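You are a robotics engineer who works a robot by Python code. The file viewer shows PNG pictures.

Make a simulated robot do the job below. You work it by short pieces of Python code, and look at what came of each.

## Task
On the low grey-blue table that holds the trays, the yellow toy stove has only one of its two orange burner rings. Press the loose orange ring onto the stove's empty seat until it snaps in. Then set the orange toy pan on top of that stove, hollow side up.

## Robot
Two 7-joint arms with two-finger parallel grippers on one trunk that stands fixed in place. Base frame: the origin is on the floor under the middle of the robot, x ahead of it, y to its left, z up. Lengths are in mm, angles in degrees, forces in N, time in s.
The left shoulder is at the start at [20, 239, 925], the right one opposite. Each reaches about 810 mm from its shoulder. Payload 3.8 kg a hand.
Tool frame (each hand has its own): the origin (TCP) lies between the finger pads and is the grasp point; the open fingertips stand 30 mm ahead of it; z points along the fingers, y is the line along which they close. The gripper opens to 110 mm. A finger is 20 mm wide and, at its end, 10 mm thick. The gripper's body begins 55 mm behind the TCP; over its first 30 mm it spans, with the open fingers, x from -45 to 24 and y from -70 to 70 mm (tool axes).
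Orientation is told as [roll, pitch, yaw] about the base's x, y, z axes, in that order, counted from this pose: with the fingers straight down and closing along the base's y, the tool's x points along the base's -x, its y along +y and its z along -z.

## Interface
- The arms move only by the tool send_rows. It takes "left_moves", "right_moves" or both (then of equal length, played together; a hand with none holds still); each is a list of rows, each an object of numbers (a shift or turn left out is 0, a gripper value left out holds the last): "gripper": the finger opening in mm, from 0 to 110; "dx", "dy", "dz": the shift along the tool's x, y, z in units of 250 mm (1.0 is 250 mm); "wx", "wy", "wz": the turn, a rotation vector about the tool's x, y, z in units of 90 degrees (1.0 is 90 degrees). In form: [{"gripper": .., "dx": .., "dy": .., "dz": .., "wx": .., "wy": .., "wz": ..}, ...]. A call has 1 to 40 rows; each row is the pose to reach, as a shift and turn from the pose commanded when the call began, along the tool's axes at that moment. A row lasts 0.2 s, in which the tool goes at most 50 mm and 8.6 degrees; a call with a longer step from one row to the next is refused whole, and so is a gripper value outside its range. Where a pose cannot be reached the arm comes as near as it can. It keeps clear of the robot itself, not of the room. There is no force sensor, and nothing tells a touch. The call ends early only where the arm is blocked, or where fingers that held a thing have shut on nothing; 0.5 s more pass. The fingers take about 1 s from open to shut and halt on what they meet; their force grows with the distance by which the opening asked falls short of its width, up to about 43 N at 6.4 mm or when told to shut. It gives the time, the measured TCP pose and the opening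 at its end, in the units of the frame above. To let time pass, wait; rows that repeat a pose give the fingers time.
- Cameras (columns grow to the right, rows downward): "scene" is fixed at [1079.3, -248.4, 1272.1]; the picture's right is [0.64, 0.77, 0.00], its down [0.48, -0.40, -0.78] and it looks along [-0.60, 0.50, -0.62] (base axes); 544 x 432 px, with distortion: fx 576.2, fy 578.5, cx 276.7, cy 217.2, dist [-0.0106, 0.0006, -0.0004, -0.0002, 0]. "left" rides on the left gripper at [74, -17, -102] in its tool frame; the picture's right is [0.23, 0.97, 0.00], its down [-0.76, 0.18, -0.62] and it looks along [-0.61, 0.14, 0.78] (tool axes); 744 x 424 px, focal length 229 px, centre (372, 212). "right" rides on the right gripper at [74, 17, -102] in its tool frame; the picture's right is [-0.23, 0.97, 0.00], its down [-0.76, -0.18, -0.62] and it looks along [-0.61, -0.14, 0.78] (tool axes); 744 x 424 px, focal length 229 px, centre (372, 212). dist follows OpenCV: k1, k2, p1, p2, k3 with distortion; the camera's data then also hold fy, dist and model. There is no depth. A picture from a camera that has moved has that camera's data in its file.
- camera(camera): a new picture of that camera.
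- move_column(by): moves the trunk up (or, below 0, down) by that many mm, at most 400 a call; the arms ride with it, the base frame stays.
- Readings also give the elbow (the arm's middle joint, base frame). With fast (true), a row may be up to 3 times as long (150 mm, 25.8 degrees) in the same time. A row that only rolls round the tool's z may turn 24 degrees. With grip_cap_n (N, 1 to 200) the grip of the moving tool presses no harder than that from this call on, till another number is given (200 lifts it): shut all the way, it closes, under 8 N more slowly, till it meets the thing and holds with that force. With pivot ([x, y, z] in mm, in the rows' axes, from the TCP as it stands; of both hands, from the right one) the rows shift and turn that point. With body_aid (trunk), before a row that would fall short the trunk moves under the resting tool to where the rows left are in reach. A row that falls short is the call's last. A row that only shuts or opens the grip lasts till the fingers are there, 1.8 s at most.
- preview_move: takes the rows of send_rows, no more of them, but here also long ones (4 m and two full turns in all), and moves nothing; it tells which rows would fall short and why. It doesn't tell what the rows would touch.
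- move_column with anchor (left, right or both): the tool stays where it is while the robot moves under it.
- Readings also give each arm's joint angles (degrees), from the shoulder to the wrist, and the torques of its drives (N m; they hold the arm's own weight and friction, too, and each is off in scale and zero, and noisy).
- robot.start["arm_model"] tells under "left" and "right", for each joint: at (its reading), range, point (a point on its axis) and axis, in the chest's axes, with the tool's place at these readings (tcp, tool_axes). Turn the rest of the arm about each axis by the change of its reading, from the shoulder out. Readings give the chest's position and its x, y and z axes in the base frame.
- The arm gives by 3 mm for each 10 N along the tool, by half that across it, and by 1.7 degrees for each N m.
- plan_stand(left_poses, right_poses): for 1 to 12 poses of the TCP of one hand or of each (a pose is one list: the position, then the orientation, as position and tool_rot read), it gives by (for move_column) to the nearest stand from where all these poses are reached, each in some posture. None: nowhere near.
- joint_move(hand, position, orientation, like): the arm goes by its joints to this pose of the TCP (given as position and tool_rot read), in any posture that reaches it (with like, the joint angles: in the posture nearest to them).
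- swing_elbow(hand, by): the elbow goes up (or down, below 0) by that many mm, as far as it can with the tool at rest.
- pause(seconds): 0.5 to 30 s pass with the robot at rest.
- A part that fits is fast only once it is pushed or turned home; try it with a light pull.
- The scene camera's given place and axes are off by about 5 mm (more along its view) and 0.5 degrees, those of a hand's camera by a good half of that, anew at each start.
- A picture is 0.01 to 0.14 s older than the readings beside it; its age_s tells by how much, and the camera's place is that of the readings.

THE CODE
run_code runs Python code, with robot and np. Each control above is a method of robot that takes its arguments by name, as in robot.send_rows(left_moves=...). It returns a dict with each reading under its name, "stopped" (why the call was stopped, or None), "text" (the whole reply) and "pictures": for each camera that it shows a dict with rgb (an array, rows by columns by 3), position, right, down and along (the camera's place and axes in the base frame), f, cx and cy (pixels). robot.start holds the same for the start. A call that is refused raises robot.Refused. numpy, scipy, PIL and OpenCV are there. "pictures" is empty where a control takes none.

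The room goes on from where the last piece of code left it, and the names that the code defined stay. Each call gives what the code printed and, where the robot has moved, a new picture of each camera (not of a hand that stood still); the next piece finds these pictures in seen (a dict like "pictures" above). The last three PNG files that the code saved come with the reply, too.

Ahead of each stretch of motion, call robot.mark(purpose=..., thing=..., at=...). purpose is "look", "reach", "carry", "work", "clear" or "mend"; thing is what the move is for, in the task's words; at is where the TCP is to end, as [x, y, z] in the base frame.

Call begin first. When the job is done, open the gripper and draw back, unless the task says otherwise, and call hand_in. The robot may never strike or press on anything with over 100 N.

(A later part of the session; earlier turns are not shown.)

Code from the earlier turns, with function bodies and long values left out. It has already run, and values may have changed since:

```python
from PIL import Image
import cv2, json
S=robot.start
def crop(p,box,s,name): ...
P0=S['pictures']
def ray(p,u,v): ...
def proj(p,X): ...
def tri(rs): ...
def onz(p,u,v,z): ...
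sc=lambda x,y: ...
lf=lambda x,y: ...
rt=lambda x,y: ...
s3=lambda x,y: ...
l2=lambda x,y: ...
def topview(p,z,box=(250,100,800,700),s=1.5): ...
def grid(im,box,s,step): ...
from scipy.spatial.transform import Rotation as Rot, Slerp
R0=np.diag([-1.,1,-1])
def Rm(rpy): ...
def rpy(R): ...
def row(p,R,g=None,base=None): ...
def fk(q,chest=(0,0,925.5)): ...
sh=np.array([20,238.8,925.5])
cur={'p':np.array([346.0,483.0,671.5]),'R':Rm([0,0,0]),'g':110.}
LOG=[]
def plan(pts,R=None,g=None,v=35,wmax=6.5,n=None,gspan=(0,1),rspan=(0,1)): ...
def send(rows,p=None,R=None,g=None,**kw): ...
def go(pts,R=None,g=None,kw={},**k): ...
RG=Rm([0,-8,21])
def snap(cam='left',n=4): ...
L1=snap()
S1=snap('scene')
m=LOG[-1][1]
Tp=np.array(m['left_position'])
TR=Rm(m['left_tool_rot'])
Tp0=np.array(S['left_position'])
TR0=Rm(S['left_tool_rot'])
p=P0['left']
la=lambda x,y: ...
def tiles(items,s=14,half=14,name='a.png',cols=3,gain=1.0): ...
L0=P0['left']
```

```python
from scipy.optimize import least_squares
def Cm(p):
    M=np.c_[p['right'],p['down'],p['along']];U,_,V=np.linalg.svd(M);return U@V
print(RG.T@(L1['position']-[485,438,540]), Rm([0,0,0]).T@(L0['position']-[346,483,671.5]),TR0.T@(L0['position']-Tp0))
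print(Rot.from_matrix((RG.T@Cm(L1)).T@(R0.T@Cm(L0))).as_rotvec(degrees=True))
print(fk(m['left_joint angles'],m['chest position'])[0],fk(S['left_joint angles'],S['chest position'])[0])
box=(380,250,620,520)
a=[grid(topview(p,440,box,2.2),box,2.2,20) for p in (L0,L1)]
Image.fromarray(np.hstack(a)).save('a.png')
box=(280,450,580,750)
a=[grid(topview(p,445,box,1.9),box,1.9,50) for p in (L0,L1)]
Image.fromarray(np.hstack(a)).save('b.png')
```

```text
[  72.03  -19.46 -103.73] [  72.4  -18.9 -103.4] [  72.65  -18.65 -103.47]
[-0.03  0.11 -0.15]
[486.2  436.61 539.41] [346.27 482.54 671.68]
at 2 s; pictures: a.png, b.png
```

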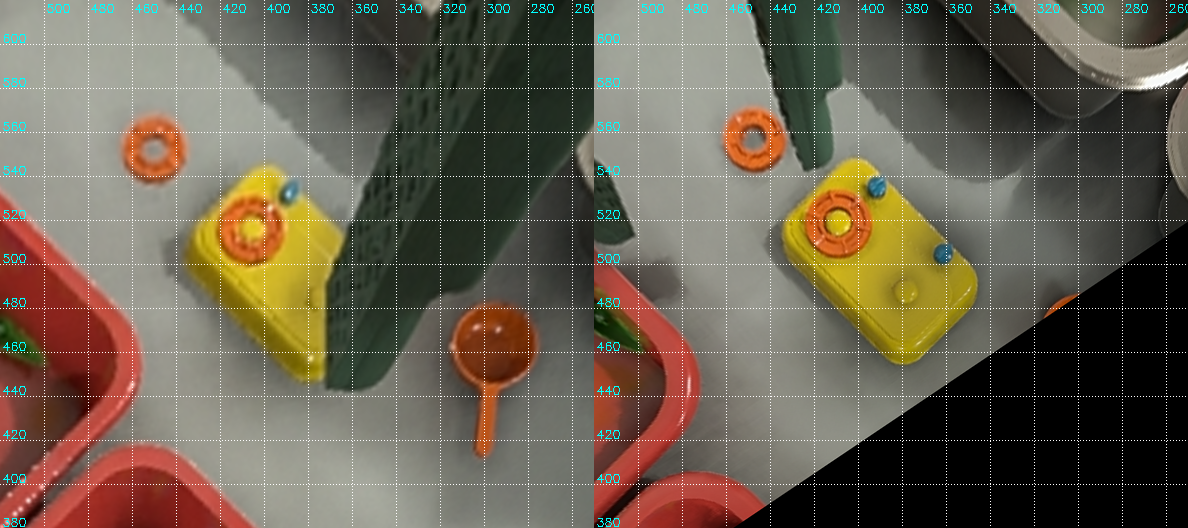

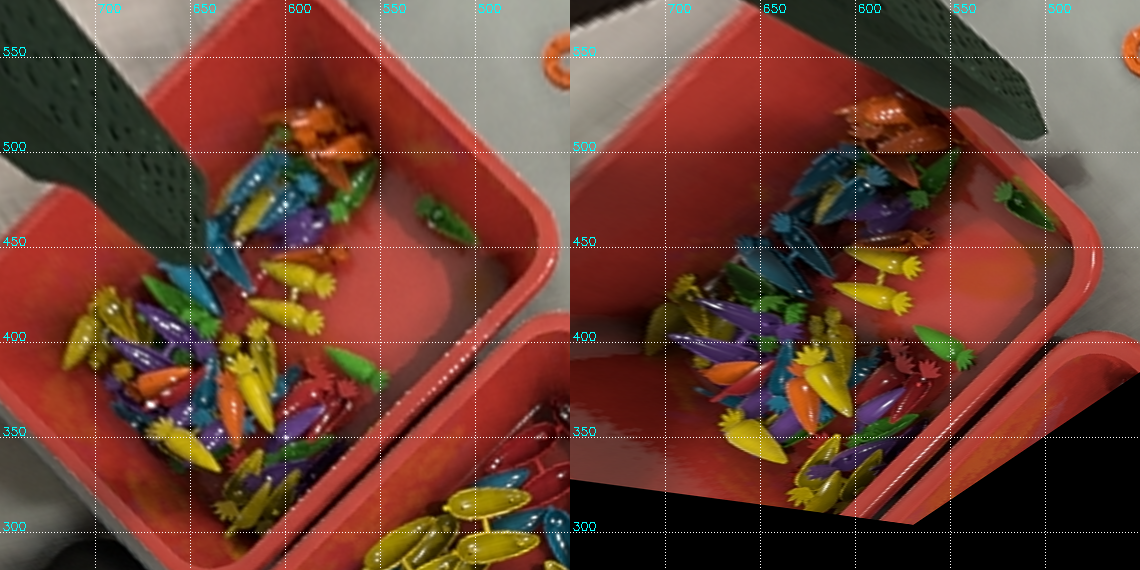

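```python
from scipy import ndimage as ndi
def orange_score(rgb):
    a=np.asarray(rgb,float); return (a[...,0]-a[...,1])
def circ_center(p,c,rad,s=8,thr=0.5):
    box=(c[0]-rad*1.5,c[1]-rad*1.5,c[0]+rad*1.5,c[1]+rad*1.5)
    im=topview(p,c[2],box,s);o=orange_score(im)
    hi=np.percentile(o,88);lo=np.percentile(o,30)
    mk=o>lo+thr*(hi-lo);lab,n=ndi.label(mk);k=np.argmax(np.bincount(lab.ravel())[1:])+1
    mk=ndi.binary_fill_holes(lab==k);r,cc=np.nonzero(mk)
    X=np.array([box[2]-(r.mean()+.5)/s,box[3]-(cc.mean()+.5)/s,c[2]])
    return proj(p,X)[0],X,2*np.sqrt(mk.sum()/np.pi)/s
V={'L0':L0,'L1':L1,'S':S1}
obs={}
for nm,c in (('ring',(559,449,433)),('ring2',(510,407,450))):
    obs[nm]={}
    for k,p in V.items():
        uv,X,d=circ_center(p,c,16);obs[nm][k]=(uv,.3);print(nm,k,uv,X,d)
def tv(p,z,box,s,x,y): return proj(p,[box[2]-y/s,box[3]-x/s,z])[0]
bx=(280,450,580,750)
for i,(a,b) in enumerate([((260,263),(846,252)),((249,302),(834,286)),((326,349),(914,327)),((270,433),(851,416)),((219,471),(787,463)),((476,246),(1055,231)),((296,294),(882,277))]):
    obs['c%d'%i]={'L0':(tv(L0,445,bx,1.9,*a),.7),'L1':(tv(L1,445,bx,1.9,b[0]-570,b[1]),.9)}
obs['knobR']={'S':(np.array([260+677/8-.5,240+310/8-.5]),.4),'L0':(np.array([210+617/7-.5,105+656/7-.5]),.4),'L1':(np.array([255+306/6-.5,25+670/6-.5]),.4)}
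obs['knobL']={'S':(np.array([260+504/8-.5,240+302/8-.5]),.4),'L1':(np.array([255+178/6-.5,25+370/6-.5]),.4)}
obs['peg']={'S':(np.array([260+505/8-.5,240+232/8-.5]),.5),'L1':(np.array([255+352/6-.5,25+334/6-.5]),.5)}
tool={'L0':(np.array([346,483,671.5]),Rm([0,0,0])),'L1':(np.array([485,438,540.]),RG)}
# fingertip corner observations: (sx, y, u, v, sigma)
fing=[(1,-55,288.9,149.8,.5),(-1,-55,288.6,176.5,1),(1,55,451.8,184.6,.7),(-1,55,441.3,205.5,1),(1,-26.05,334.7,159.3,.5),(1,26.05,413.2,176.0,.5),(-1,26.05,404.6,198,1)]
fingS=[('L1',1,26.05,349.8,222.8),('L1',-1,26.05,358.2,224.3),('L1',-1,-35,345.5,242.3),('L1',1,-35,337,240.5)]
Mg_t=np.array([72.3,-19.1,-103.6]);Mg_R=RG.T@Cm(L1)
def mkcam(p,pos,C):
    q=dict(p);q['position']=pos;q['right'],q['down'],q['along']=C.T;return q
def rv(w): return Rot.from_rotvec(w,degrees=True).as_matrix()
def unpack(x):
    hv=[k for k in V if k!='S'];cams={};tl={}
    cams['S']=mkcam(S1,S1['position']+x[6:9],rv(x[9:12])@Cm(S1))
    for i,k in enumerate(hv):
        e=x[14+6*i:20+6*i];tp=tool[k][0]+e[:3];tR=rv(e[3:])@tool[k][1];tl[k]=(tp,tR)
        cams[k]=mkcam(V[k],tp+tR@(Mg_t+x[:3]),tR@rv(x[3:6])@Mg_R)
    pts=dict(zip(obs,x[14+6*len(hv):].reshape(-1,3)))
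    return cams,tl,pts,hv
def resid(x):
    cams,tl,pts,hv=unpack(x)
    r=[x[:3]/2.5,x[3:6]/.3,x[6:9]/5,x[9:12]/.5,[(x[12]-9.5)/1,x[13]/.4]]
    for i,k in enumerate(hv):
        e=x[14+6*i:20+6*i];r+=[e[:3]/.5,e[3:]/.15]
    hc=mkcam(L1,Mg_t+x[:3],rv(x[3:6])@Mg_R)
    for sx,y,u,v,sg in fing: r.append((proj(hc,[sx*x[12],y+np.sign(y)*x[13],30])[0]-[u,v])/sg)
    for k,sx,y,u,v in fingS: r.append((proj(cams['S'],tl[k][0]+tl[k][1]@[sx*x[12],y,30])[0]-[u,v])/.8)
    for nm,o in obs.items():
        for k,(uv,sg) in o.items(): r.append((proj(cams[k],pts[nm])[0]-uv)/sg)
    return np.concatenate(r)
def BA():
    global XB,CAM,TL,PT,HC
    nh=len(V)-1
    x0=np.r_[np.zeros(12),9.5,0,np.zeros(6*nh),np.concatenate([tri([ray(V[k],*uv) for k,(uv,sg) in o.items()])[0] for o in obs.values()])]
    s=least_squares(resid,x0,loss='soft_l1',f_scale=2);XB=s.x
    sd=np.sqrt(np.diag(np.linalg.inv(s.jac.T@s.jac)))
    CAM,TL,PT,hv=unpack(XB);HC=mkcam(L1,Mg_t+XB[:3],rv(XB[3:6])@Mg_R)
    print('cost',s.cost,'n',len(s.fun),len(x0),'max',abs(s.fun).max());print('hand',XB[:6],sd[:6]);print('scene',XB[6:12]);print('fing',XB[12:14]);print(XB[14:14+6*nh].reshape(-1,6))
    for i,k in enumerate(PT):
        if k[0]!='c': print(k,PT[k],sd[14+6*nh+3*i:][:3])
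BA()
```

```text
ring L0 [330.78 212.8 ] [558.04 449.48 433.  ] 30.59915897879581
ring L1 [347.21 179.76] [561.92 449.13 433.  ] 29.72354257942679
ring S [376.62 278.83] [557.5  452.19 433.  ] 32.68041073209093
ring2 L0 [308.18 192.4 ] [508.32 407.56 450.  ] 30.0960242474627
ring2 L1 [331.01 132.78] [512.91 407.77 450.  ] 29.283559096857267
ring2 S [344.07 269.51] [506.86 406.55 450.  ] 32.56790174186925
cost 9.57264755390769 n 102 62 max 2.3404382440734794
hand [ 5.85  0.22 -2.09 -0.3  -0.08 -0.31] [0.75 0.7  1.   0.24 0.22 0.18]
scene [ 0.89  1.77 -2.28 -0.43 -0.13 -0.43]
fing [9.42 0.28]
[[ 0.06  0.23  0.03  0.07 -0.05  0.12]
 [-0.07 -0.25 -0.01  0.01  0.01 -0.05]]
ring [564.33 452.7  422.28] [0.98 0.95 1.31]
ring2 [513.06 408.52 439.15] [0.87 0.77 1.25]
knobR [530.28 390.71 438.37] [0.98 0.84 1.33]
knobL [499.7  360.1  437.93] [0.95 0.85 1.44]
peg [482.15 377.46 438.77] [0.95 0.82 1.65]
at 2 s; pictures: none, as the robot has not moved
```

```python
RG2=Rm([0,-10,21])
pg=np.array([563,452,421.])-RG2[:,2]*30
print(pg, robot.preview_move(left_moves=[row(pg+[0,0,26],RG2),row(pg-[0,0,6],RG2)])['text'])
robot.mark(purpose='reach',thing='loose orange ring',at=[float(a) for a in pg])
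r=go([pg+[-18,-3,52],pg+[0,0,26]],RG2,46,v=28)
L2=snap();S2=snap('scene')
print(RG2.T@(L2['position']-cur['p']))
crop(L2,(295,115,445,235),7,'a.png')
crop(S2,(300,210,420,300),9,'b.png')
```

```text
[558.14 450.13 450.54] every row is in reach
cmd [558.14 450.13 476.54] [  0. -10.  21.] | meas [558.4, 451.2, 474.9] [-0.1, -9.8, 21.0] w 46.3 stopped None t 3.9
   q [47.0, 31.0, -35.8, 38.3, 44.2, -67.9, 16.1] tau [14.63, 4.13, 2.28, 4.04, -0.09, 0.16, 0.07] chest [0.1, -0.5, 925.5]
[  74.24  -18.52 -101.9 ]
at 4 s; pictures: scene, left, a.png, b.png
```

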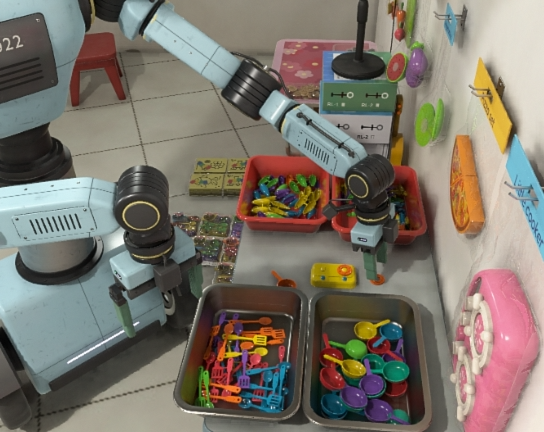

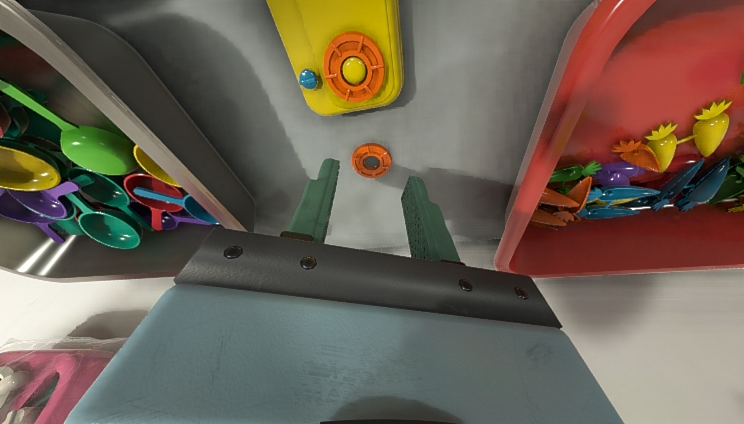

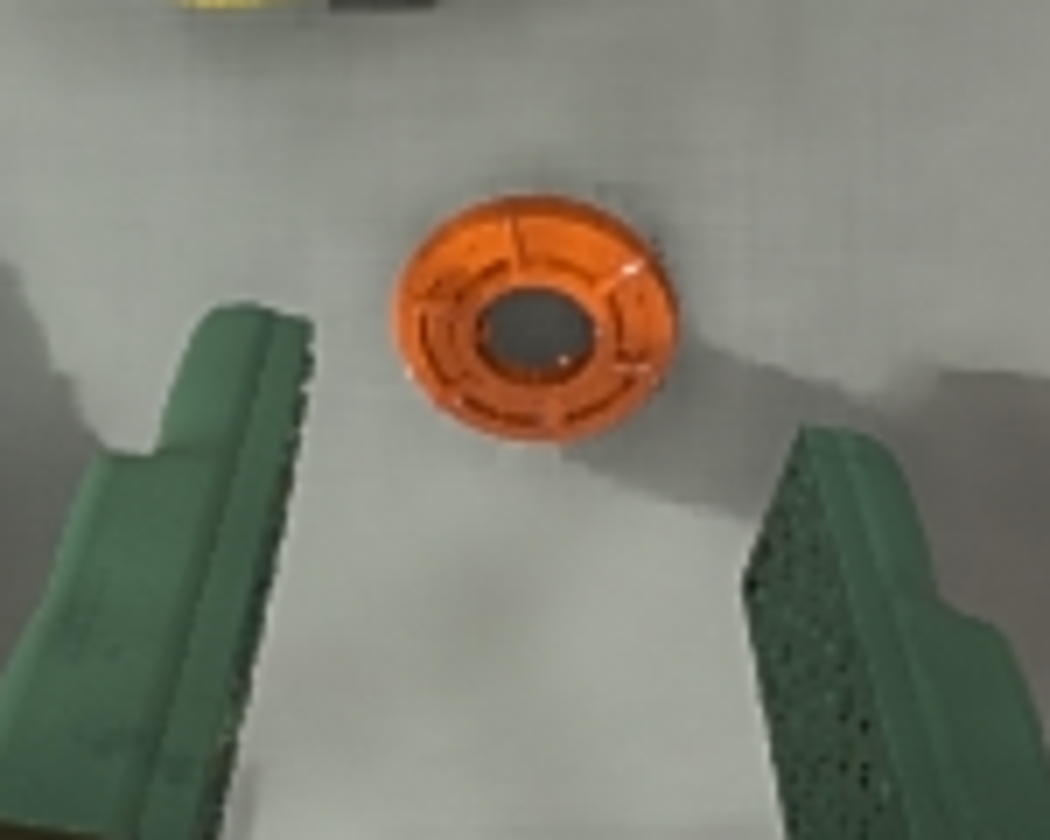

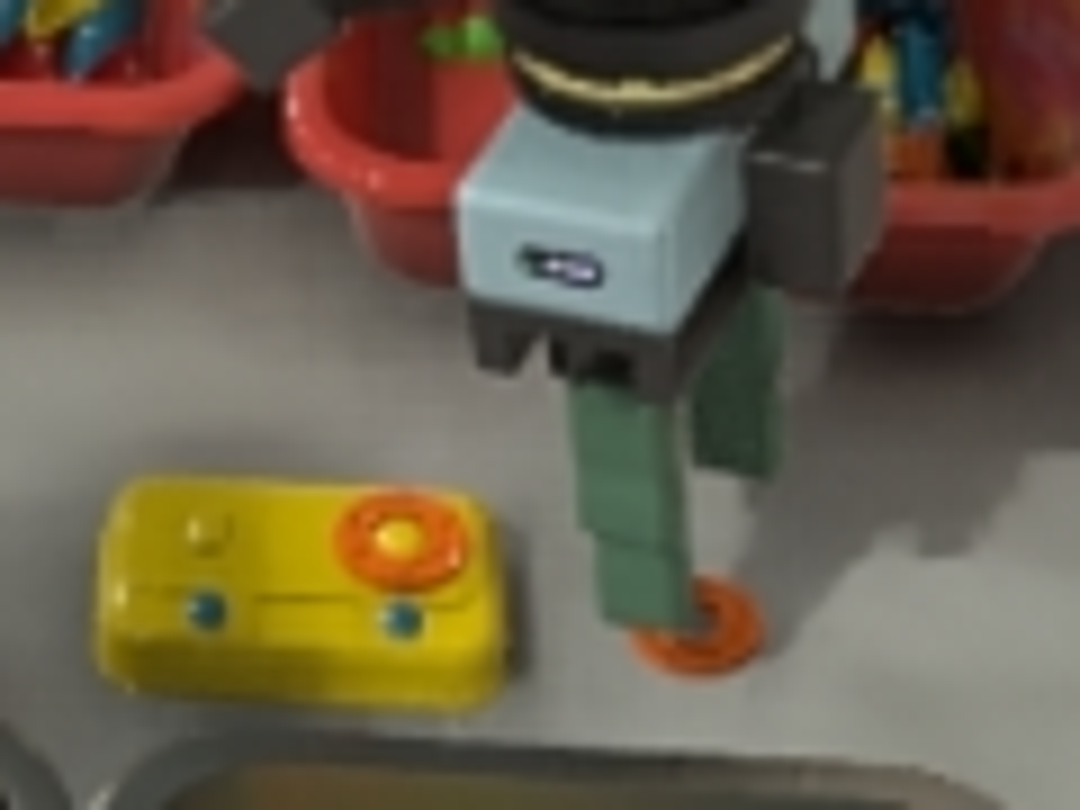

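```python
m2=LOG[-1][1]
Tp2=np.array(m2['left_position']);TR2=Rm(m2['left_tool_rot'])
print(TR2.T@(L2['position']-Tp2))
for (tp,tr,L) in ((Tp0,TR0,L0),(Tp,TR,L1),(Tp2,TR2,L2)):
    print(tr.T@(L['position']-tp),Rot.from_matrix(tr.T@Cm(L)@Mg_R.T).as_rotvec(degrees=True))
tiles([(L2,(335,163)),(L2,(408,187)),(S2,(372,273)),(S2,(381,260)),(L2,(308,79)),(L2,(354,69))],gain=1.3)
crop(L2,(285,0,425,125),8,'b.png')
box=(400,480,560,680)
a=[grid(topview(p,432,box,2.8),box,2.8,50) for p in (L1,L2)]
Image.fromarray(np.hstack(a)).save('c.png')
```

```text
[  74.93  -19.6  -103.33]
[  72.65  -18.65 -103.47] [-0.   -0.13  0.02]
[  73.19  -20.14 -104.67] [-0.11 -0.   -0.1 ]
[  74.93  -19.6  -103.33] [-0.07 -0.05  0.02]
at 4 s; pictures: a.png, b.png, c.png
```

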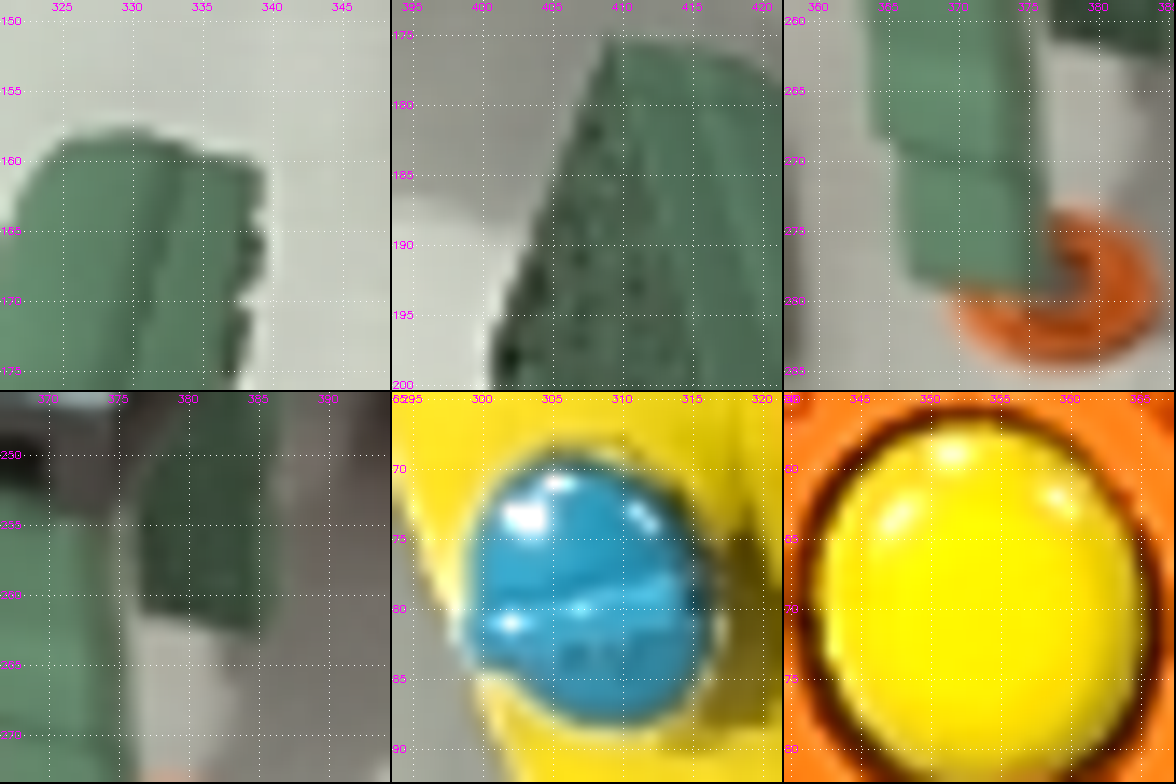

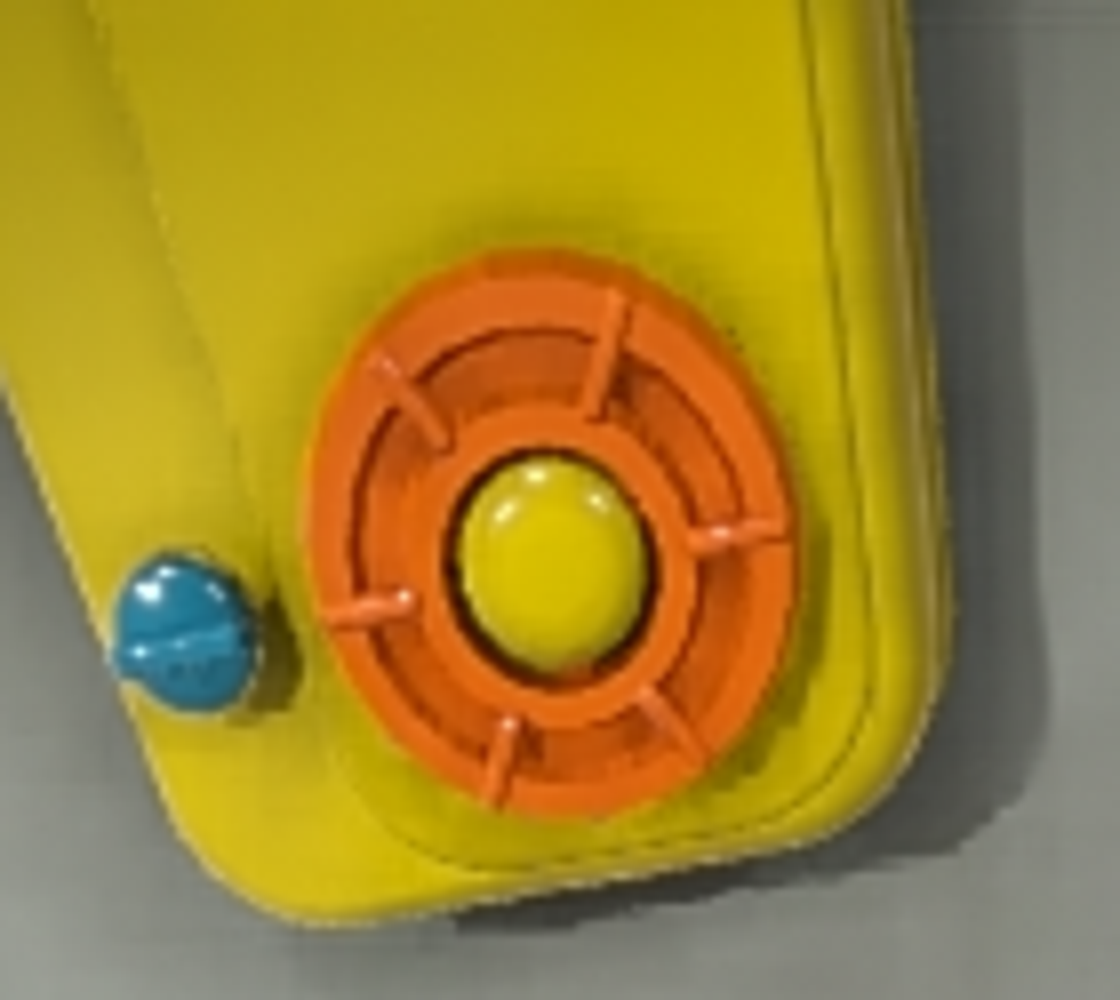

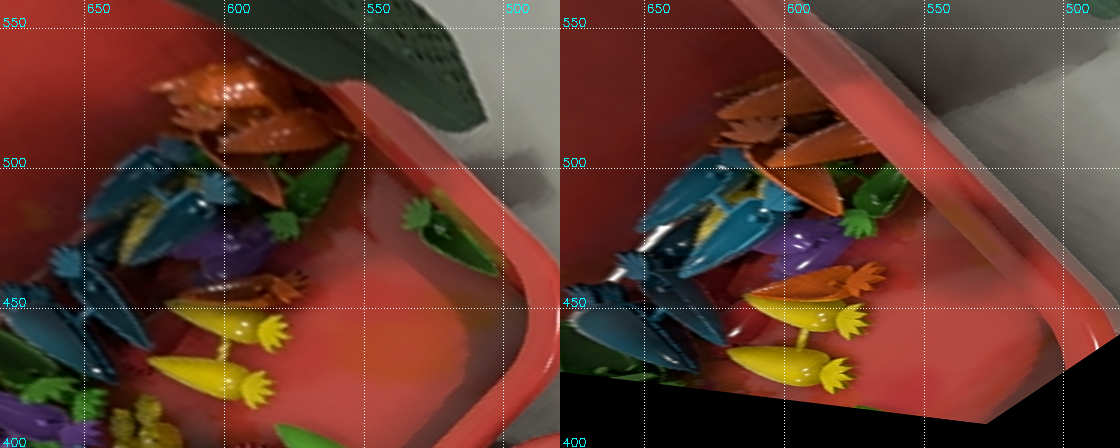

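```python
V['L2']=L2
Mg_t=np.array([73.3,-19.2,-103.4])
def toolest(cmdp,cmdR,mp,mR,L):
    R=Rot.from_matrix([cmdR,mR,Cm(L)@Mg_R.T]).mean().as_matrix()
    return (np.array(cmdp)+mp+L['position']-R@Mg_t)/3,R
tool={'L0':toolest([346,483,671.5],R0,Tp0,TR0,L0),'L1':toolest([485,438,540],RG,Tp,TR,L1),'L2':toolest(cur['p'],RG2,Tp2,TR2,L2)}
for k in tool: print(k,tool[k][0],rpy(tool[k][1]))
for nm,c in (('ring',(563,452,425)),('ring2',(513,408,441))):
    uv,X,d=circ_center(L2,c,16);obs[nm]['L2']=(uv,.3);print(nm,uv,X,d)
obs['knobR']['L2']=(np.array([307.6,78.8]),.7)
bx2=(400,480,560,680)
obs['c1']['L2']=(tv(L2,432,bx2,2.8,727-560,352),1.2)
obs['c1']['L1']=(tv(L1,432,bx2,2.8,149,363),.9)
obs['c6']['L2']=(tv(L2,432,bx2,2.8,803-560,340),1.2)
obs['c7']={'L2':(tv(L2,432,bx2,2.8,841-560,215),1.),'L1':(tv(L1,432,bx2,2.8,281,205),.8)}
obs['c8']={'L2':(tv(L2,432,bx2,2.8,725-560,346),1.),'L1':(tv(L1,432,bx2,2.8,149,348),.8)}
fing+=[(1,-23.05,339.5,160.3,.5),(1,23.05,408.9,175.2,.5),(-1,23.05,400.4,197.5,1)]
fingS+=[('L2',1,23.05,376.6,261.2),('L2',-1,23.05,385.3,262.8),('L2',-1,-32,375.2,280.2),('L2',1,-32,366.6,278.7)]
BA()
for k in TL: print(k,TL[k][0],rpy(TL[k][1]))
for nm in ('ring','ring2'):
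    for k in CAM:
        print(nm,k,circ_center(CAM[k],PT[nm],16)[1:])
```

```text
L0 [346.27 483.15 671.42] [0.   0.02 0.13]
L1 [485.79 438.3  539.9 ] [-0.03 -8.   20.97]
L2 [557.89 450.57 475.38] [-0.04 -9.88 20.99]
ring [370.83 161.29] [566.15 450.32 425.  ] 30.03713498355108
ring2 [353.46  69.97] [517.44 408.88 441.  ] 29.68503210650195
cost 13.756448728282109 n 140 74 max 2.142190557506574
hand [ 5.36  0.22 -3.25 -0.29 -0.07 -0.32] [0.6  0.55 0.89 0.2  0.18 0.16]
scene [ 1.25  1.57 -1.52 -0.52 -0.14 -0.53]
fing [9.49 0.56]
[[ 0.1   0.22  0.08  0.07 -0.06  0.07]
 [ 0.1  -0.24 -0.49 -0.06  0.   -0.02]
 [-0.21  0.01  0.4   0.06  0.02  0.01]]
ring [565.6  452.71 421.06] [0.69 0.59 0.97]
ring2 [514.32 408.45 438.05] [0.62 0.5  1.01]
knobR [531.65 390.69 437.33] [0.73 0.56 1.11]
knobL [500.73 359.69 437.07] [0.78 0.65 1.28]
peg [483.11 377.17 437.77] [0.8  0.64 1.51]
L0 [346.37 483.37 671.51] [ 0.07 -0.03  0.2 ]
L1 [485.89 438.06 539.41] [-0.09 -7.97 20.95]
L2 [557.68 450.58 475.78] [ 0.02 -9.89 20.99]
ring S (array([565.62, 453.12, 421.06]), np.float64(32.644169706697575))
ring L0 (array([565.51, 452.7 , 421.06]), np.float64(31.87234244638751))
ring L1 (array([565.82, 452.86, 421.06]), np.float64(31.674484565901544))
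ring L2 (array([565.5 , 452.61, 421.06]), np.float64(31.643378929797827))
ring2 S (array([514.11, 408.23, 438.05]), np.float64(32.54529214255804))
ring2 L0 (array([514.08, 408.43, 438.05]), np.float64(31.36013683166249))
ring2 L1 (array([514.31, 408.48, 438.05]), np.float64(31.44439670208986))
ring2 L2 (array([514.34, 408.47, 438.05]), np.float64(31.184874304623065))
at 4 s; pictures: none, as the robot has not moved
```

```python
def edgepts(p,c,r0,r1,score=orange_score,n=72,rising=False):
    out=[];sc_=score(p['rgb'])
    for a in np.linspace(0,2*np.pi,n,endpoint=False):
        rr=np.linspace(r0,r1,80);X=np.array(c)+np.c_[rr*np.cos(a),rr*np.sin(a),0*rr]
        uv=proj(p,X);val=ndi.map_coordinates(sc_,[uv[:,1],uv[:,0]],order=3)
        g=np.gradient(ndi.gaussian_filter1d(val,2));k=np.argmax(g if rising else -g)
        out.append(X[k])
    return np.array(out)
def fitcyl(p,c,E):
    d=(np.array(c)-p['position']);sh_=d[:2]/-d[2]
    def f(x):
        q=E[:,:2]-x[:2];t=np.clip(q@sh_/(sh_@sh_),-x[3]/2,x[3]/2)
        return np.linalg.norm(q-t[:,None]*sh_,axis=1)-x[2]*(1+t/-d[2])
    s=least_squares(f,[c[0],c[1],15,3],loss='soft_l1',f_scale=.2);return s.x,np.std(s.fun)
for nm in ('ring','ring2'):
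    for k in ('L1','L2'):
        print(nm,k,fitcyl(CAM[k],PT[nm],edgepts(CAM[k],PT[nm],13.5,19.5)))
for pitch in (-9,-10,-11,-12):
    R=Rm([0,pitch,21]);tip=np.array([565.6,452.7,420+6.5*np.sin(np.radians(-pitch))]);p=tip-R@[3,0,30]
    print(pitch,p,np.linalg.norm(p-R[:,2]*190-sh+[0,0,22]),robot.preview_move(left_moves=[row(p,R),row(p-[0,0,2],R)])['text'])
```

```text
ring L1 (array([565.72, 452.74,  15.39,   1.47]), np.float64(0.18233345049762337))
ring L2 (array([565.39, 452.61,  15.33,   2.12]), np.float64(0.1575556304956789))
ring2 L1 (array([514.19, 408.39,  15.39,   1.53]), np.float64(0.09426493252618585))
ring2 L2 (array([514.12, 408.4 ,  15.4 ,   1.75]), np.float64(0.08801714725924067))
-9 [563.98 452.08 451.12] 614.5212924493886 every row is in reach
-10 [563.49 451.89 451.19] 611.3019886047605 every row is in reach
-11 [563.01 451.7  451.26] 608.1284094894387 every row is in reach
-12 [562.52 451.52 451.32] 605.0022133228061 every row is in reach
at 4 s; pictures: scene
```

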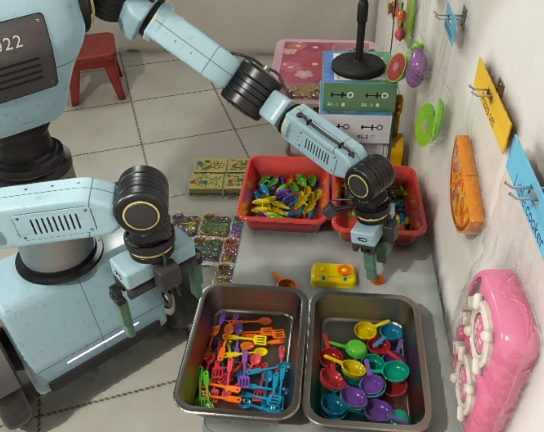

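```python
chroma=lambda a:(np.asarray(a,float)[...,0]-np.asarray(a,float)[...,1])/(np.asarray(a,float).sum(-1)+5)
negG=lambda a:-np.asarray(a,float)[...,1]
negB=lambda a:-np.asarray(a,float)[...,2]
for nm,scs in (('ring',(chroma,negB)),('ring2',(chroma,negG))):
    for k in ('L1','L2'):
        for s_ in scs: print(nm,k,fitcyl(CAM[k],PT[nm],edgepts(CAM[k],PT[nm],13.5,19.5,s_)))
def tvc(p,c,h=20,s=14,step=5):
    box=(c[0]-h,c[1]-h,c[0]+h,c[1]+h);return grid(topview(p,c[2],box,s),box,s,step)
Image.fromarray(np.hstack([tvc(CAM['L2'],PT['ring']),tvc(CAM['L2'],PT['ring2'])])).save('a.png')
Image.fromarray(np.hstack([tvc(CAM['L1'],PT['peg']),tvc(CAM['L1'],PT['ring2'])])).save('b.png')
```

```text
ring L1 (array([565.13, 452.96,  15.41,  -0.4 ]), np.float64(0.45894733627400175))
ring L1 (array([564.8 , 452.95,  15.29,   1.32]), np.float64(0.46479838323272205))
ring L2 (array([564.94, 452.56,  15.33,   0.19]), np.float64(0.6012678008696418))
ring L2 (array([565.14, 452.7 ,  15.25,   2.18]), np.float64(0.6628773514660501))
ring2 L1 (array([513.88, 408.62,  15.63,  -0.09]), np.float64(0.5339744511030645))
ring2 L1 (array([514.09, 408.8 ,  15.77,  -1.34]), np.float64(0.6885082421804242))
ring2 L2 (array([514.1 , 408.6 ,  15.47,   0.81]), np.float64(0.12609353449500085))
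ring2 L2 (array([514.14, 409.2 ,  15.95,  -0.7 ]), np.float64(0.8058356551619086))
at 4 s; pictures: a.png, b.png
```

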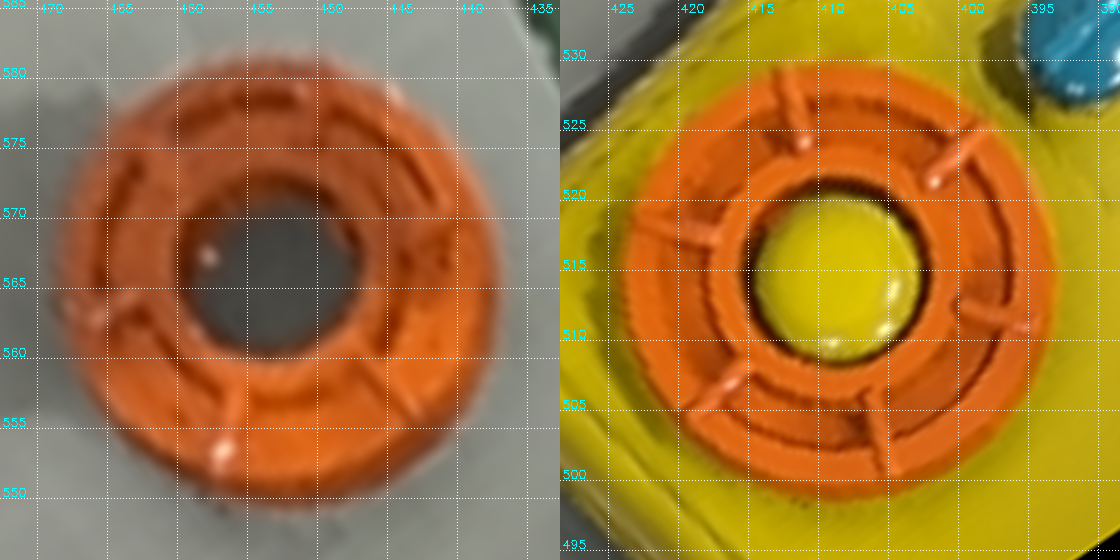

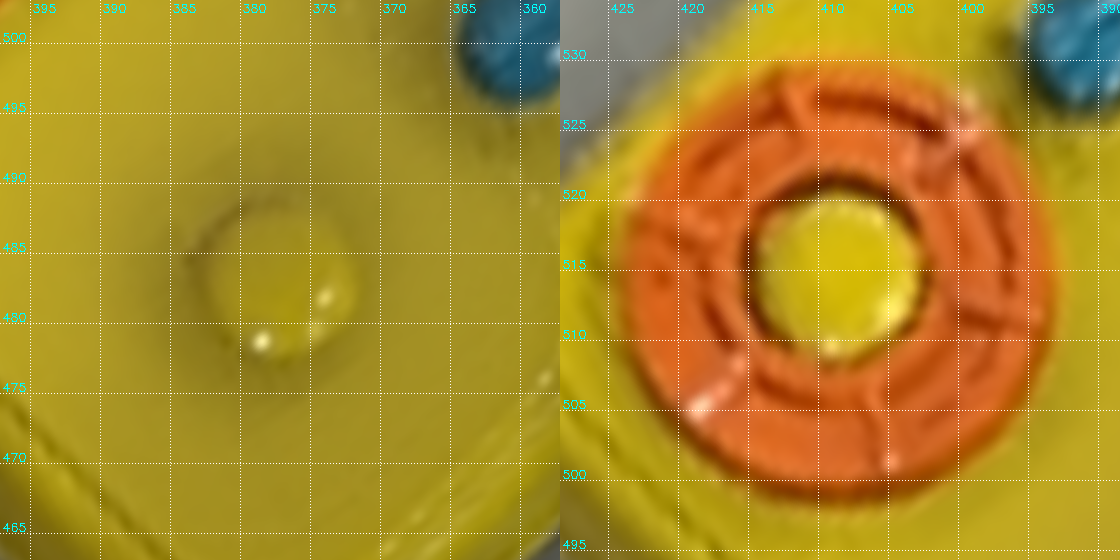

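```python
tip=np.array([565.6,452.5,420.1+5.5*np.sin(np.radians(10))]);pg=tip-RG2@[4,0,30]
rows,p,R,g=plan([pg],RG2,39,n=5)
print(pg,robot.preview_move(left_moves=rows)['text'])
robot.mark(purpose='reach',thing='loose orange ring',at=[float(a) for a in pg])
r=send(rows,p,R,g)
L3=snap();S3=snap('scene')
m3=LOG[-1][1];t3=toolest(cur['p'],cur['R'],np.array(m3['left_position']),Rm(m3['left_tool_rot']),L3)
print(RG2.T@(L3['position']-cur['p']),t3[0],rpy(t3[1]))
crop(L3,(315,140,435,230),9,'a.png')
crop(S3,(345,245,415,300),14,'b.png')
```

```text
[564.41 452.04 451.29] every row is in reach
cmd [564.41 452.04 451.29] [  0. -10.  21.] | meas [563.7, 451.9, 451.8] [-0.1, -9.8, 20.9] w 40.1 stopped None t 5.2
   q [53.8, 23.9, -35.6, 17.2, 44.4, -58.9, 7.0] tau [14.44, 2.7, 0.46, 3.89, -0.06, 0.09, 0.16] chest [0.0, -0.6, 925.5]
[  74.03  -19.49 -103.23] [563.99 451.75 451.32] [-0.08 -9.93 20.97]
at 5 s; pictures: scene, left, a.png, b.png
```

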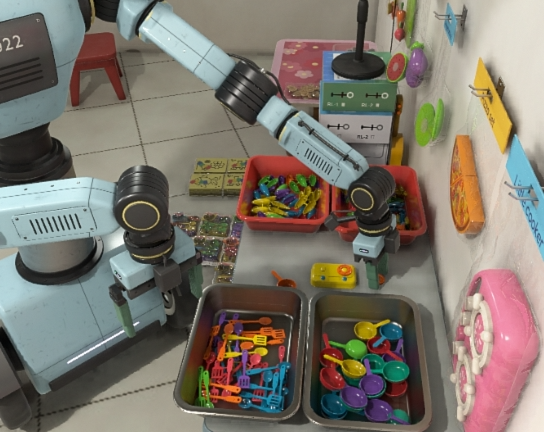

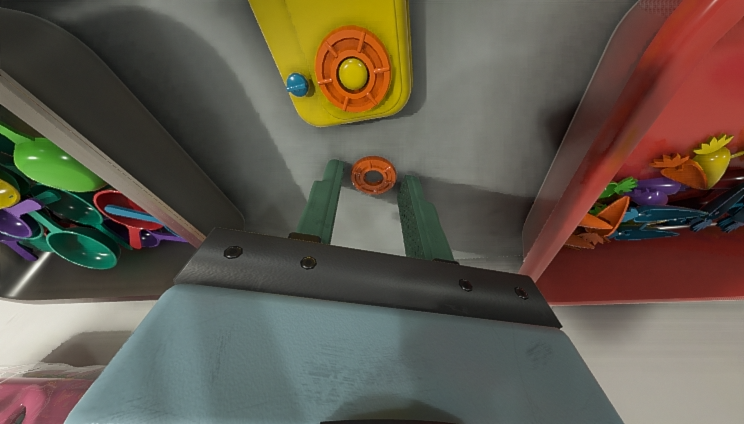

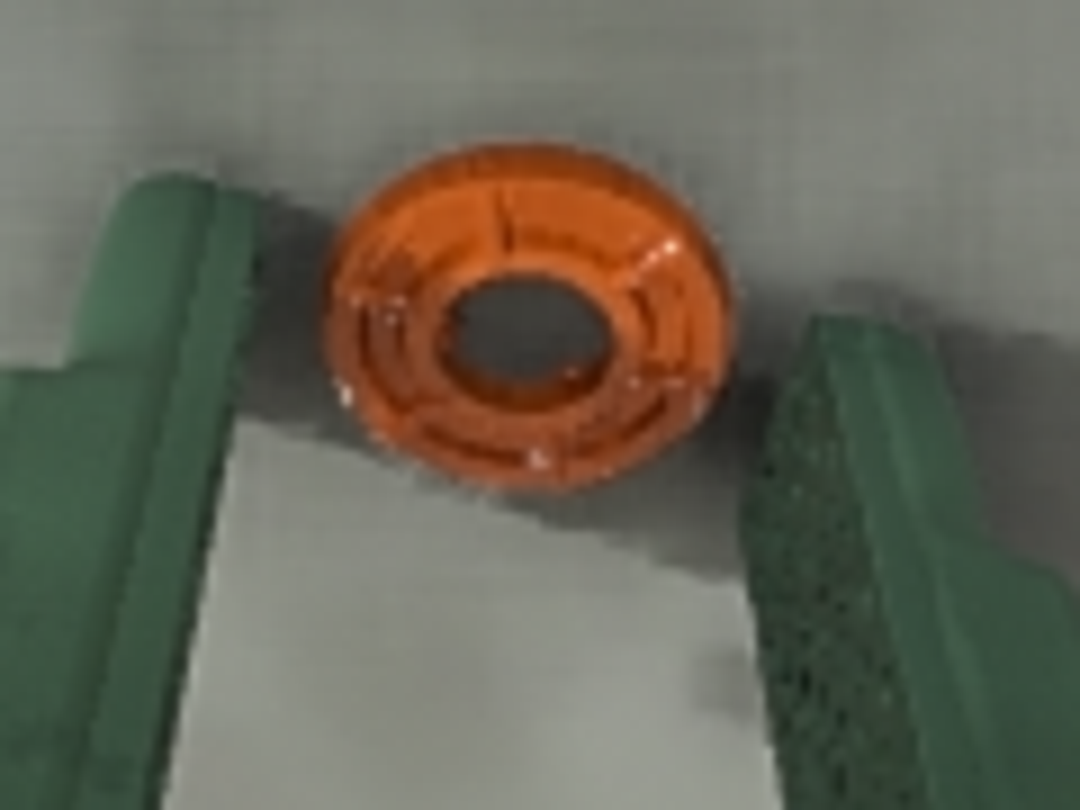

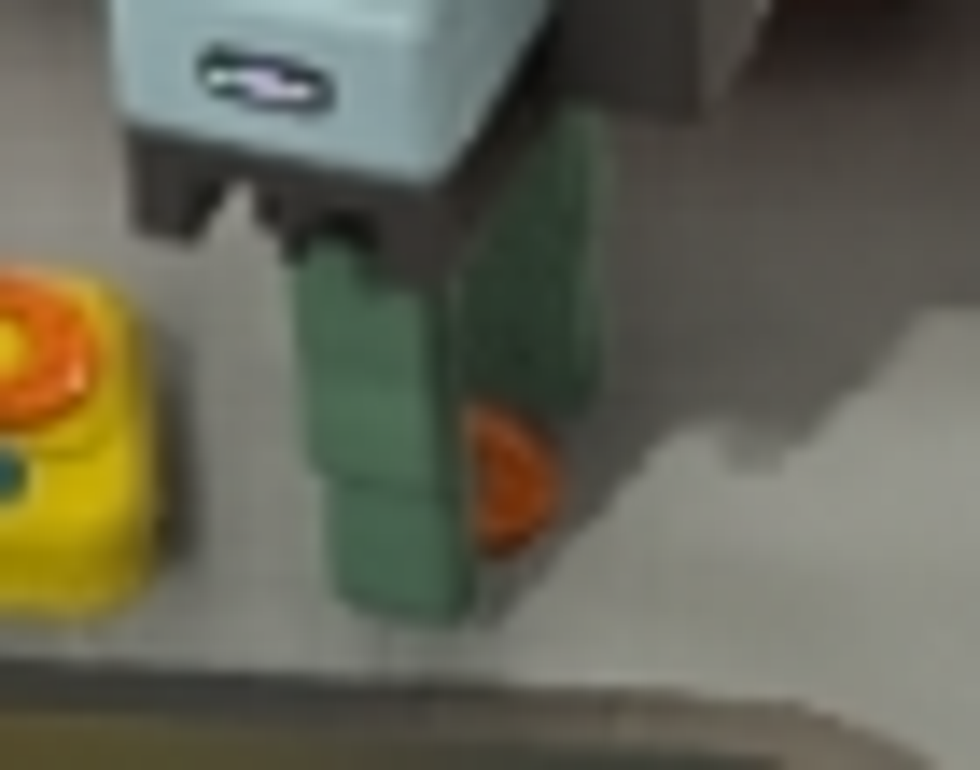

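```python
V['L3']=L3;tool['L3']=t3
c3=mkcam(L3,t3[0]+t3[1]@HC['position'],t3[1]@Cm(HC))
for nm in ('ring','ring2'):
    uv,X,d=circ_center(c3,PT[nm],16);obs[nm]['L3']=(uv,.3);print(nm,uv,X,d)
def blue_c(p,u,v,h=16):
    a=np.asarray(p['rgb'],float)[v-h:v+h,u-h:u+h];mk=ndi.binary_fill_holes(a[...,2]-a[...,0]>-25*0+5);r,c=np.nonzero(mk);return np.array([u-h+c.mean(),v-h+r.mean()])
print(blue_c(L3,297,85),blue_c(L2,308,79),blue_c(L1,306,136,9),obs['knobR'])
obs['knobR']['L3']=(blue_c(L3,297,85),.7)
fing+=[(1,-20,315+259/9-.5,140+197/9-.5,.6),(1,20,315+815/9-.5,140+313/9-.5,.6)]
BA()
for k in TL: print(k,TL[k][0],rpy(TL[k][1]))
for nm in ('ring','ring2'):
    for k in CAM:
        print(nm,k,circ_center(CAM[k],PT[nm],16)[1:],fitcyl(CAM[k],PT[nm],edgepts(CAM[k],PT[nm],13.5,19.5))[0])
tp,tR=TL['L3'];print('low corner',tp+tR@[9.5,20,30],tp+tR@[9.5,-20,30],'ring in tool',tR.T@(PT['ring']-tp))
a=np.clip((L3['rgb'][140:215,310:450]-30)*1.9,0,255).astype('uint8');Image.fromarray(a).resize((1260,675),Image.BICUBIC).save('a.png')
# shadows in scene pictures
box=(520,420,640,600)
Image.fromarray(np.vstack([np.hstack([grid(topview(dict(CAM['S'],rgb=q['rgb']),419.5,box,3.2),box,3.2,20) for q in (S1,S2)]),np.hstack([grid(topview(CAM[k],419.5,box,3.2),box,3.2,20) for k in ('L2','L3')])])).save('b.png')
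```

```text
ring [373.03 176.16] [565.93 452.69 421.06] 31.965522505003023
ring2 [352.51  73.96] [514.68 408.19 438.05] 31.327131497160725
[296.35  84.6 ] [307.49  79.05] [305.14 136.69] {'S': (array([344.12, 278.25]), 0.4), 'L0': (array([297.64, 198.21]), 0.4), 'L1': (array([305.5 , 136.17]), 0.4), 'L2': (array([307.6,  78.8]), 0.7)}
cost 15.432004967680115 n 156 80 max 2.2184278312636945
hand [ 5.55  0.33 -3.43 -0.25 -0.09 -0.3 ] [0.57 0.49 0.85 0.18 0.17 0.15]
scene [ 1.37  1.48 -1.47 -0.52 -0.14 -0.53]
fing [9.5  0.68]
[[ 0.09  0.23  0.07  0.08 -0.05  0.09]
 [ 0.12 -0.28 -0.42 -0.07 -0.   -0.01]
 [-0.12 -0.07  0.51  0.06  0.02  0.04]
 [-0.11  0.1  -0.13  0.01 -0.01 -0.05]]
ring [565.6  452.61 421.29] [0.62 0.49 0.87]
ring2 [514.31 408.3  438.25] [0.55 0.42 0.96]
knobR [531.75 390.51 437.57] [0.66 0.48 1.06]
knobL [500.73 359.53 437.24] [0.74 0.59 1.25]
peg [483.1  377.02 437.92] [0.76 0.59 1.48]
L0 [346.36 483.38 671.5 ] [ 0.08 -0.03  0.21]
L1 [485.91 438.02 539.48] [-0.1  -7.98 20.97]
L2 [557.77 450.51 475.89] [ 0.02 -9.89 21.02]
L3 [563.88 451.85 451.19] [-0.07 -9.94 20.91]
ring S (array([565.67, 452.95, 421.29]), np.float64(32.642950822009425)) [565.7  452.95  15.     2.57]
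ring L0 (array([565.52, 452.55, 421.29]), np.float64(31.88575968734184)) [565.4  452.53  15.31   0.8 ]
ring L1 (array([565.85, 452.72, 421.29]), np.float64(31.691124530592457)) [565.75 452.6   15.38   1.52]
ring L2 (array([565.51, 452.48, 421.29]), np.float64(31.66631836747819)) [565.41 452.48  15.36   2.03]
ring L3 (array([565.57, 452.65, 421.29]), np.float64(31.922238516144713)) [565.44 452.5   15.19   3.04]
ring2 S (array([514.15, 408.1 , 438.25]), np.float64(32.53887304315922)) [514.01 408.2   15.13   2.43]
ring2 L0 (array([514.11, 408.27, 438.25]), np.float64(31.37409017465845)) [514.32 407.87  14.98   1.87]
ring2 L1 (array([514.31, 408.35, 438.25]), np.float64(31.463371498165753)) [514.19 408.24  15.39   1.53]
ring2 L2 (array([514.33, 408.33, 438.25]), np.float64(31.207194541438582)) [514.11 408.26  15.42   1.65]
ring2 L3 (array([514.31, 408.28, 438.25]), np.float64(31.28201028707264)) [514.06 408.21  15.47   1.68]
low corner [552.85 469.01 419.97] [567.12 431.64 420.02] ring in tool [ 3.32  0.13 29.77]
at 5 s; pictures: a.png, b.png
```

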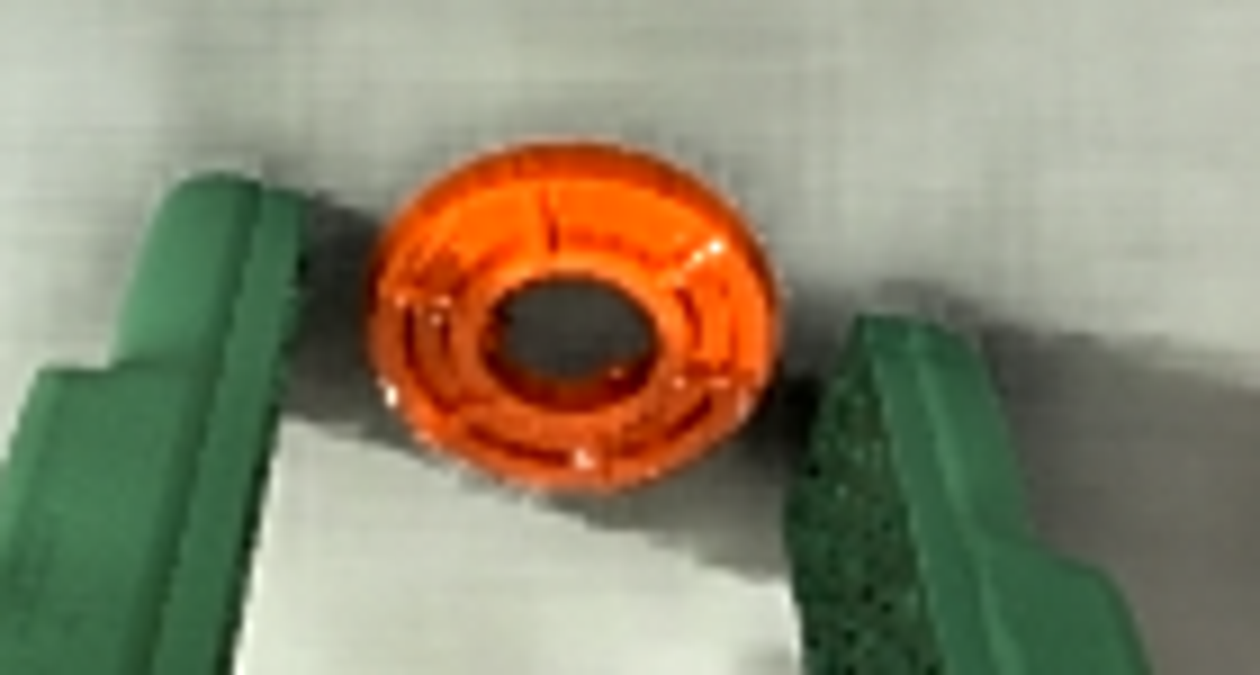

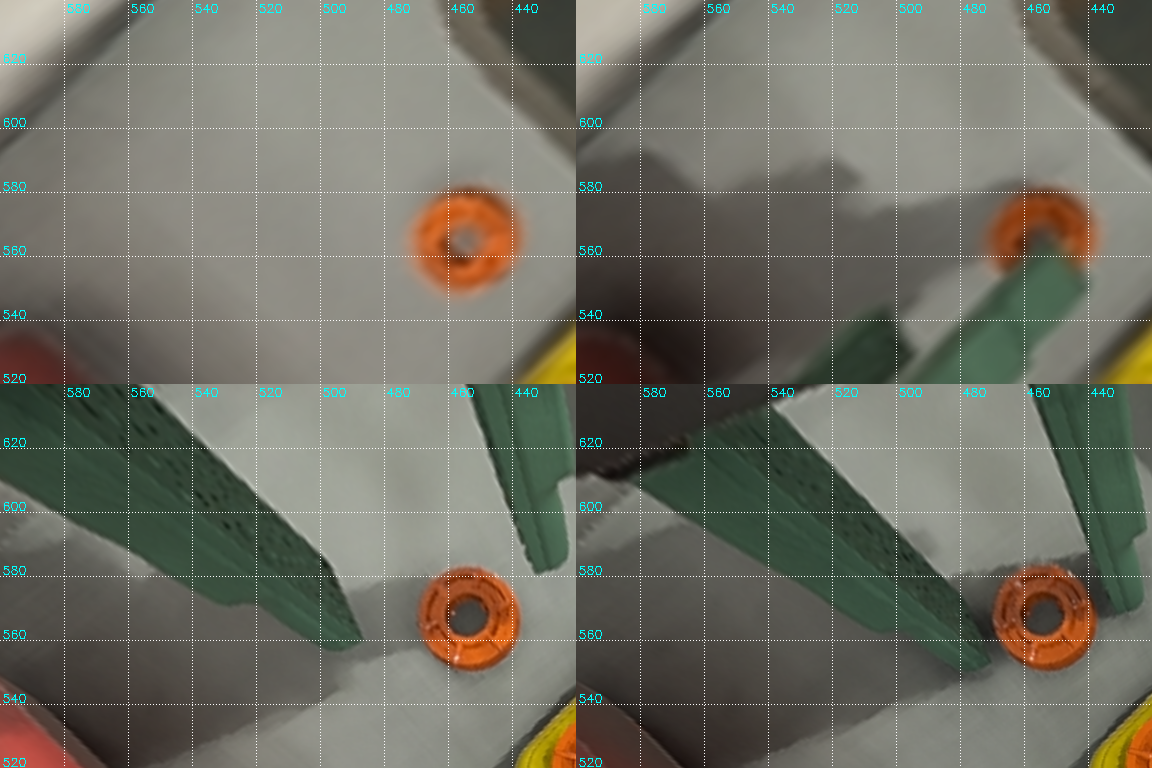

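```python
pg2=pg-[0,0,0.4]
robot.mark(purpose='reach',thing='loose orange ring',at=[float(a) for a in pg2])
r=send([row(pg2,RG2,36),row(pg2,RG2,0)],pg2,RG2,0,grip_cap_n=12)
def take():
    L=snap();Sx=snap('scene');m=LOG[-1][1]
    t=toolest(cur['p'],cur['R'],np.array(m['left_position']),Rm(m['left_tool_rot']),L)
    print('cam-derived tcp',L['position']-t[1]@Mg_t,'est',t[0],rpy(t[1]))
    return L,Sx,t,mkcam(L,t[0]+t[1]@HC['position'],t[1]@Cm(HC))
L4,S4,t4,c4=take()
for nm in ('ring','ring2'): print(nm,circ_center(c4,PT[nm],16))
crop(L4,(315,140,435,230),9,'a.png')
```

```text
cmd [564.41 452.04 450.89] [  0. -10.  21.] | meas [563.8, 451.9, 451.8] [0.0, -9.8, 21.0] w 30.5 stopped None t 6.3
   q [54.1, 23.7, -35.7, 16.4, 44.3, -58.7, 6.9] tau [13.95, 2.85, 0.64, 3.71, 0.06, 0.26, 0.07] chest [-0.1, -0.6, 925.5]
cam-derived tcp [564.62 451.97 451.44] est [564.28 451.97 451.38] [ 0.  -9.9 21. ]
ring (array([372.9 , 176.08]), array([566.06, 452.78, 421.29]), np.float64(31.772315233487774))
ring2 (array([352.67,  73.76]), array([514.73, 408.37, 438.25]), np.float64(31.38391721395022))
at 6 s; pictures: scene, left, a.png
```

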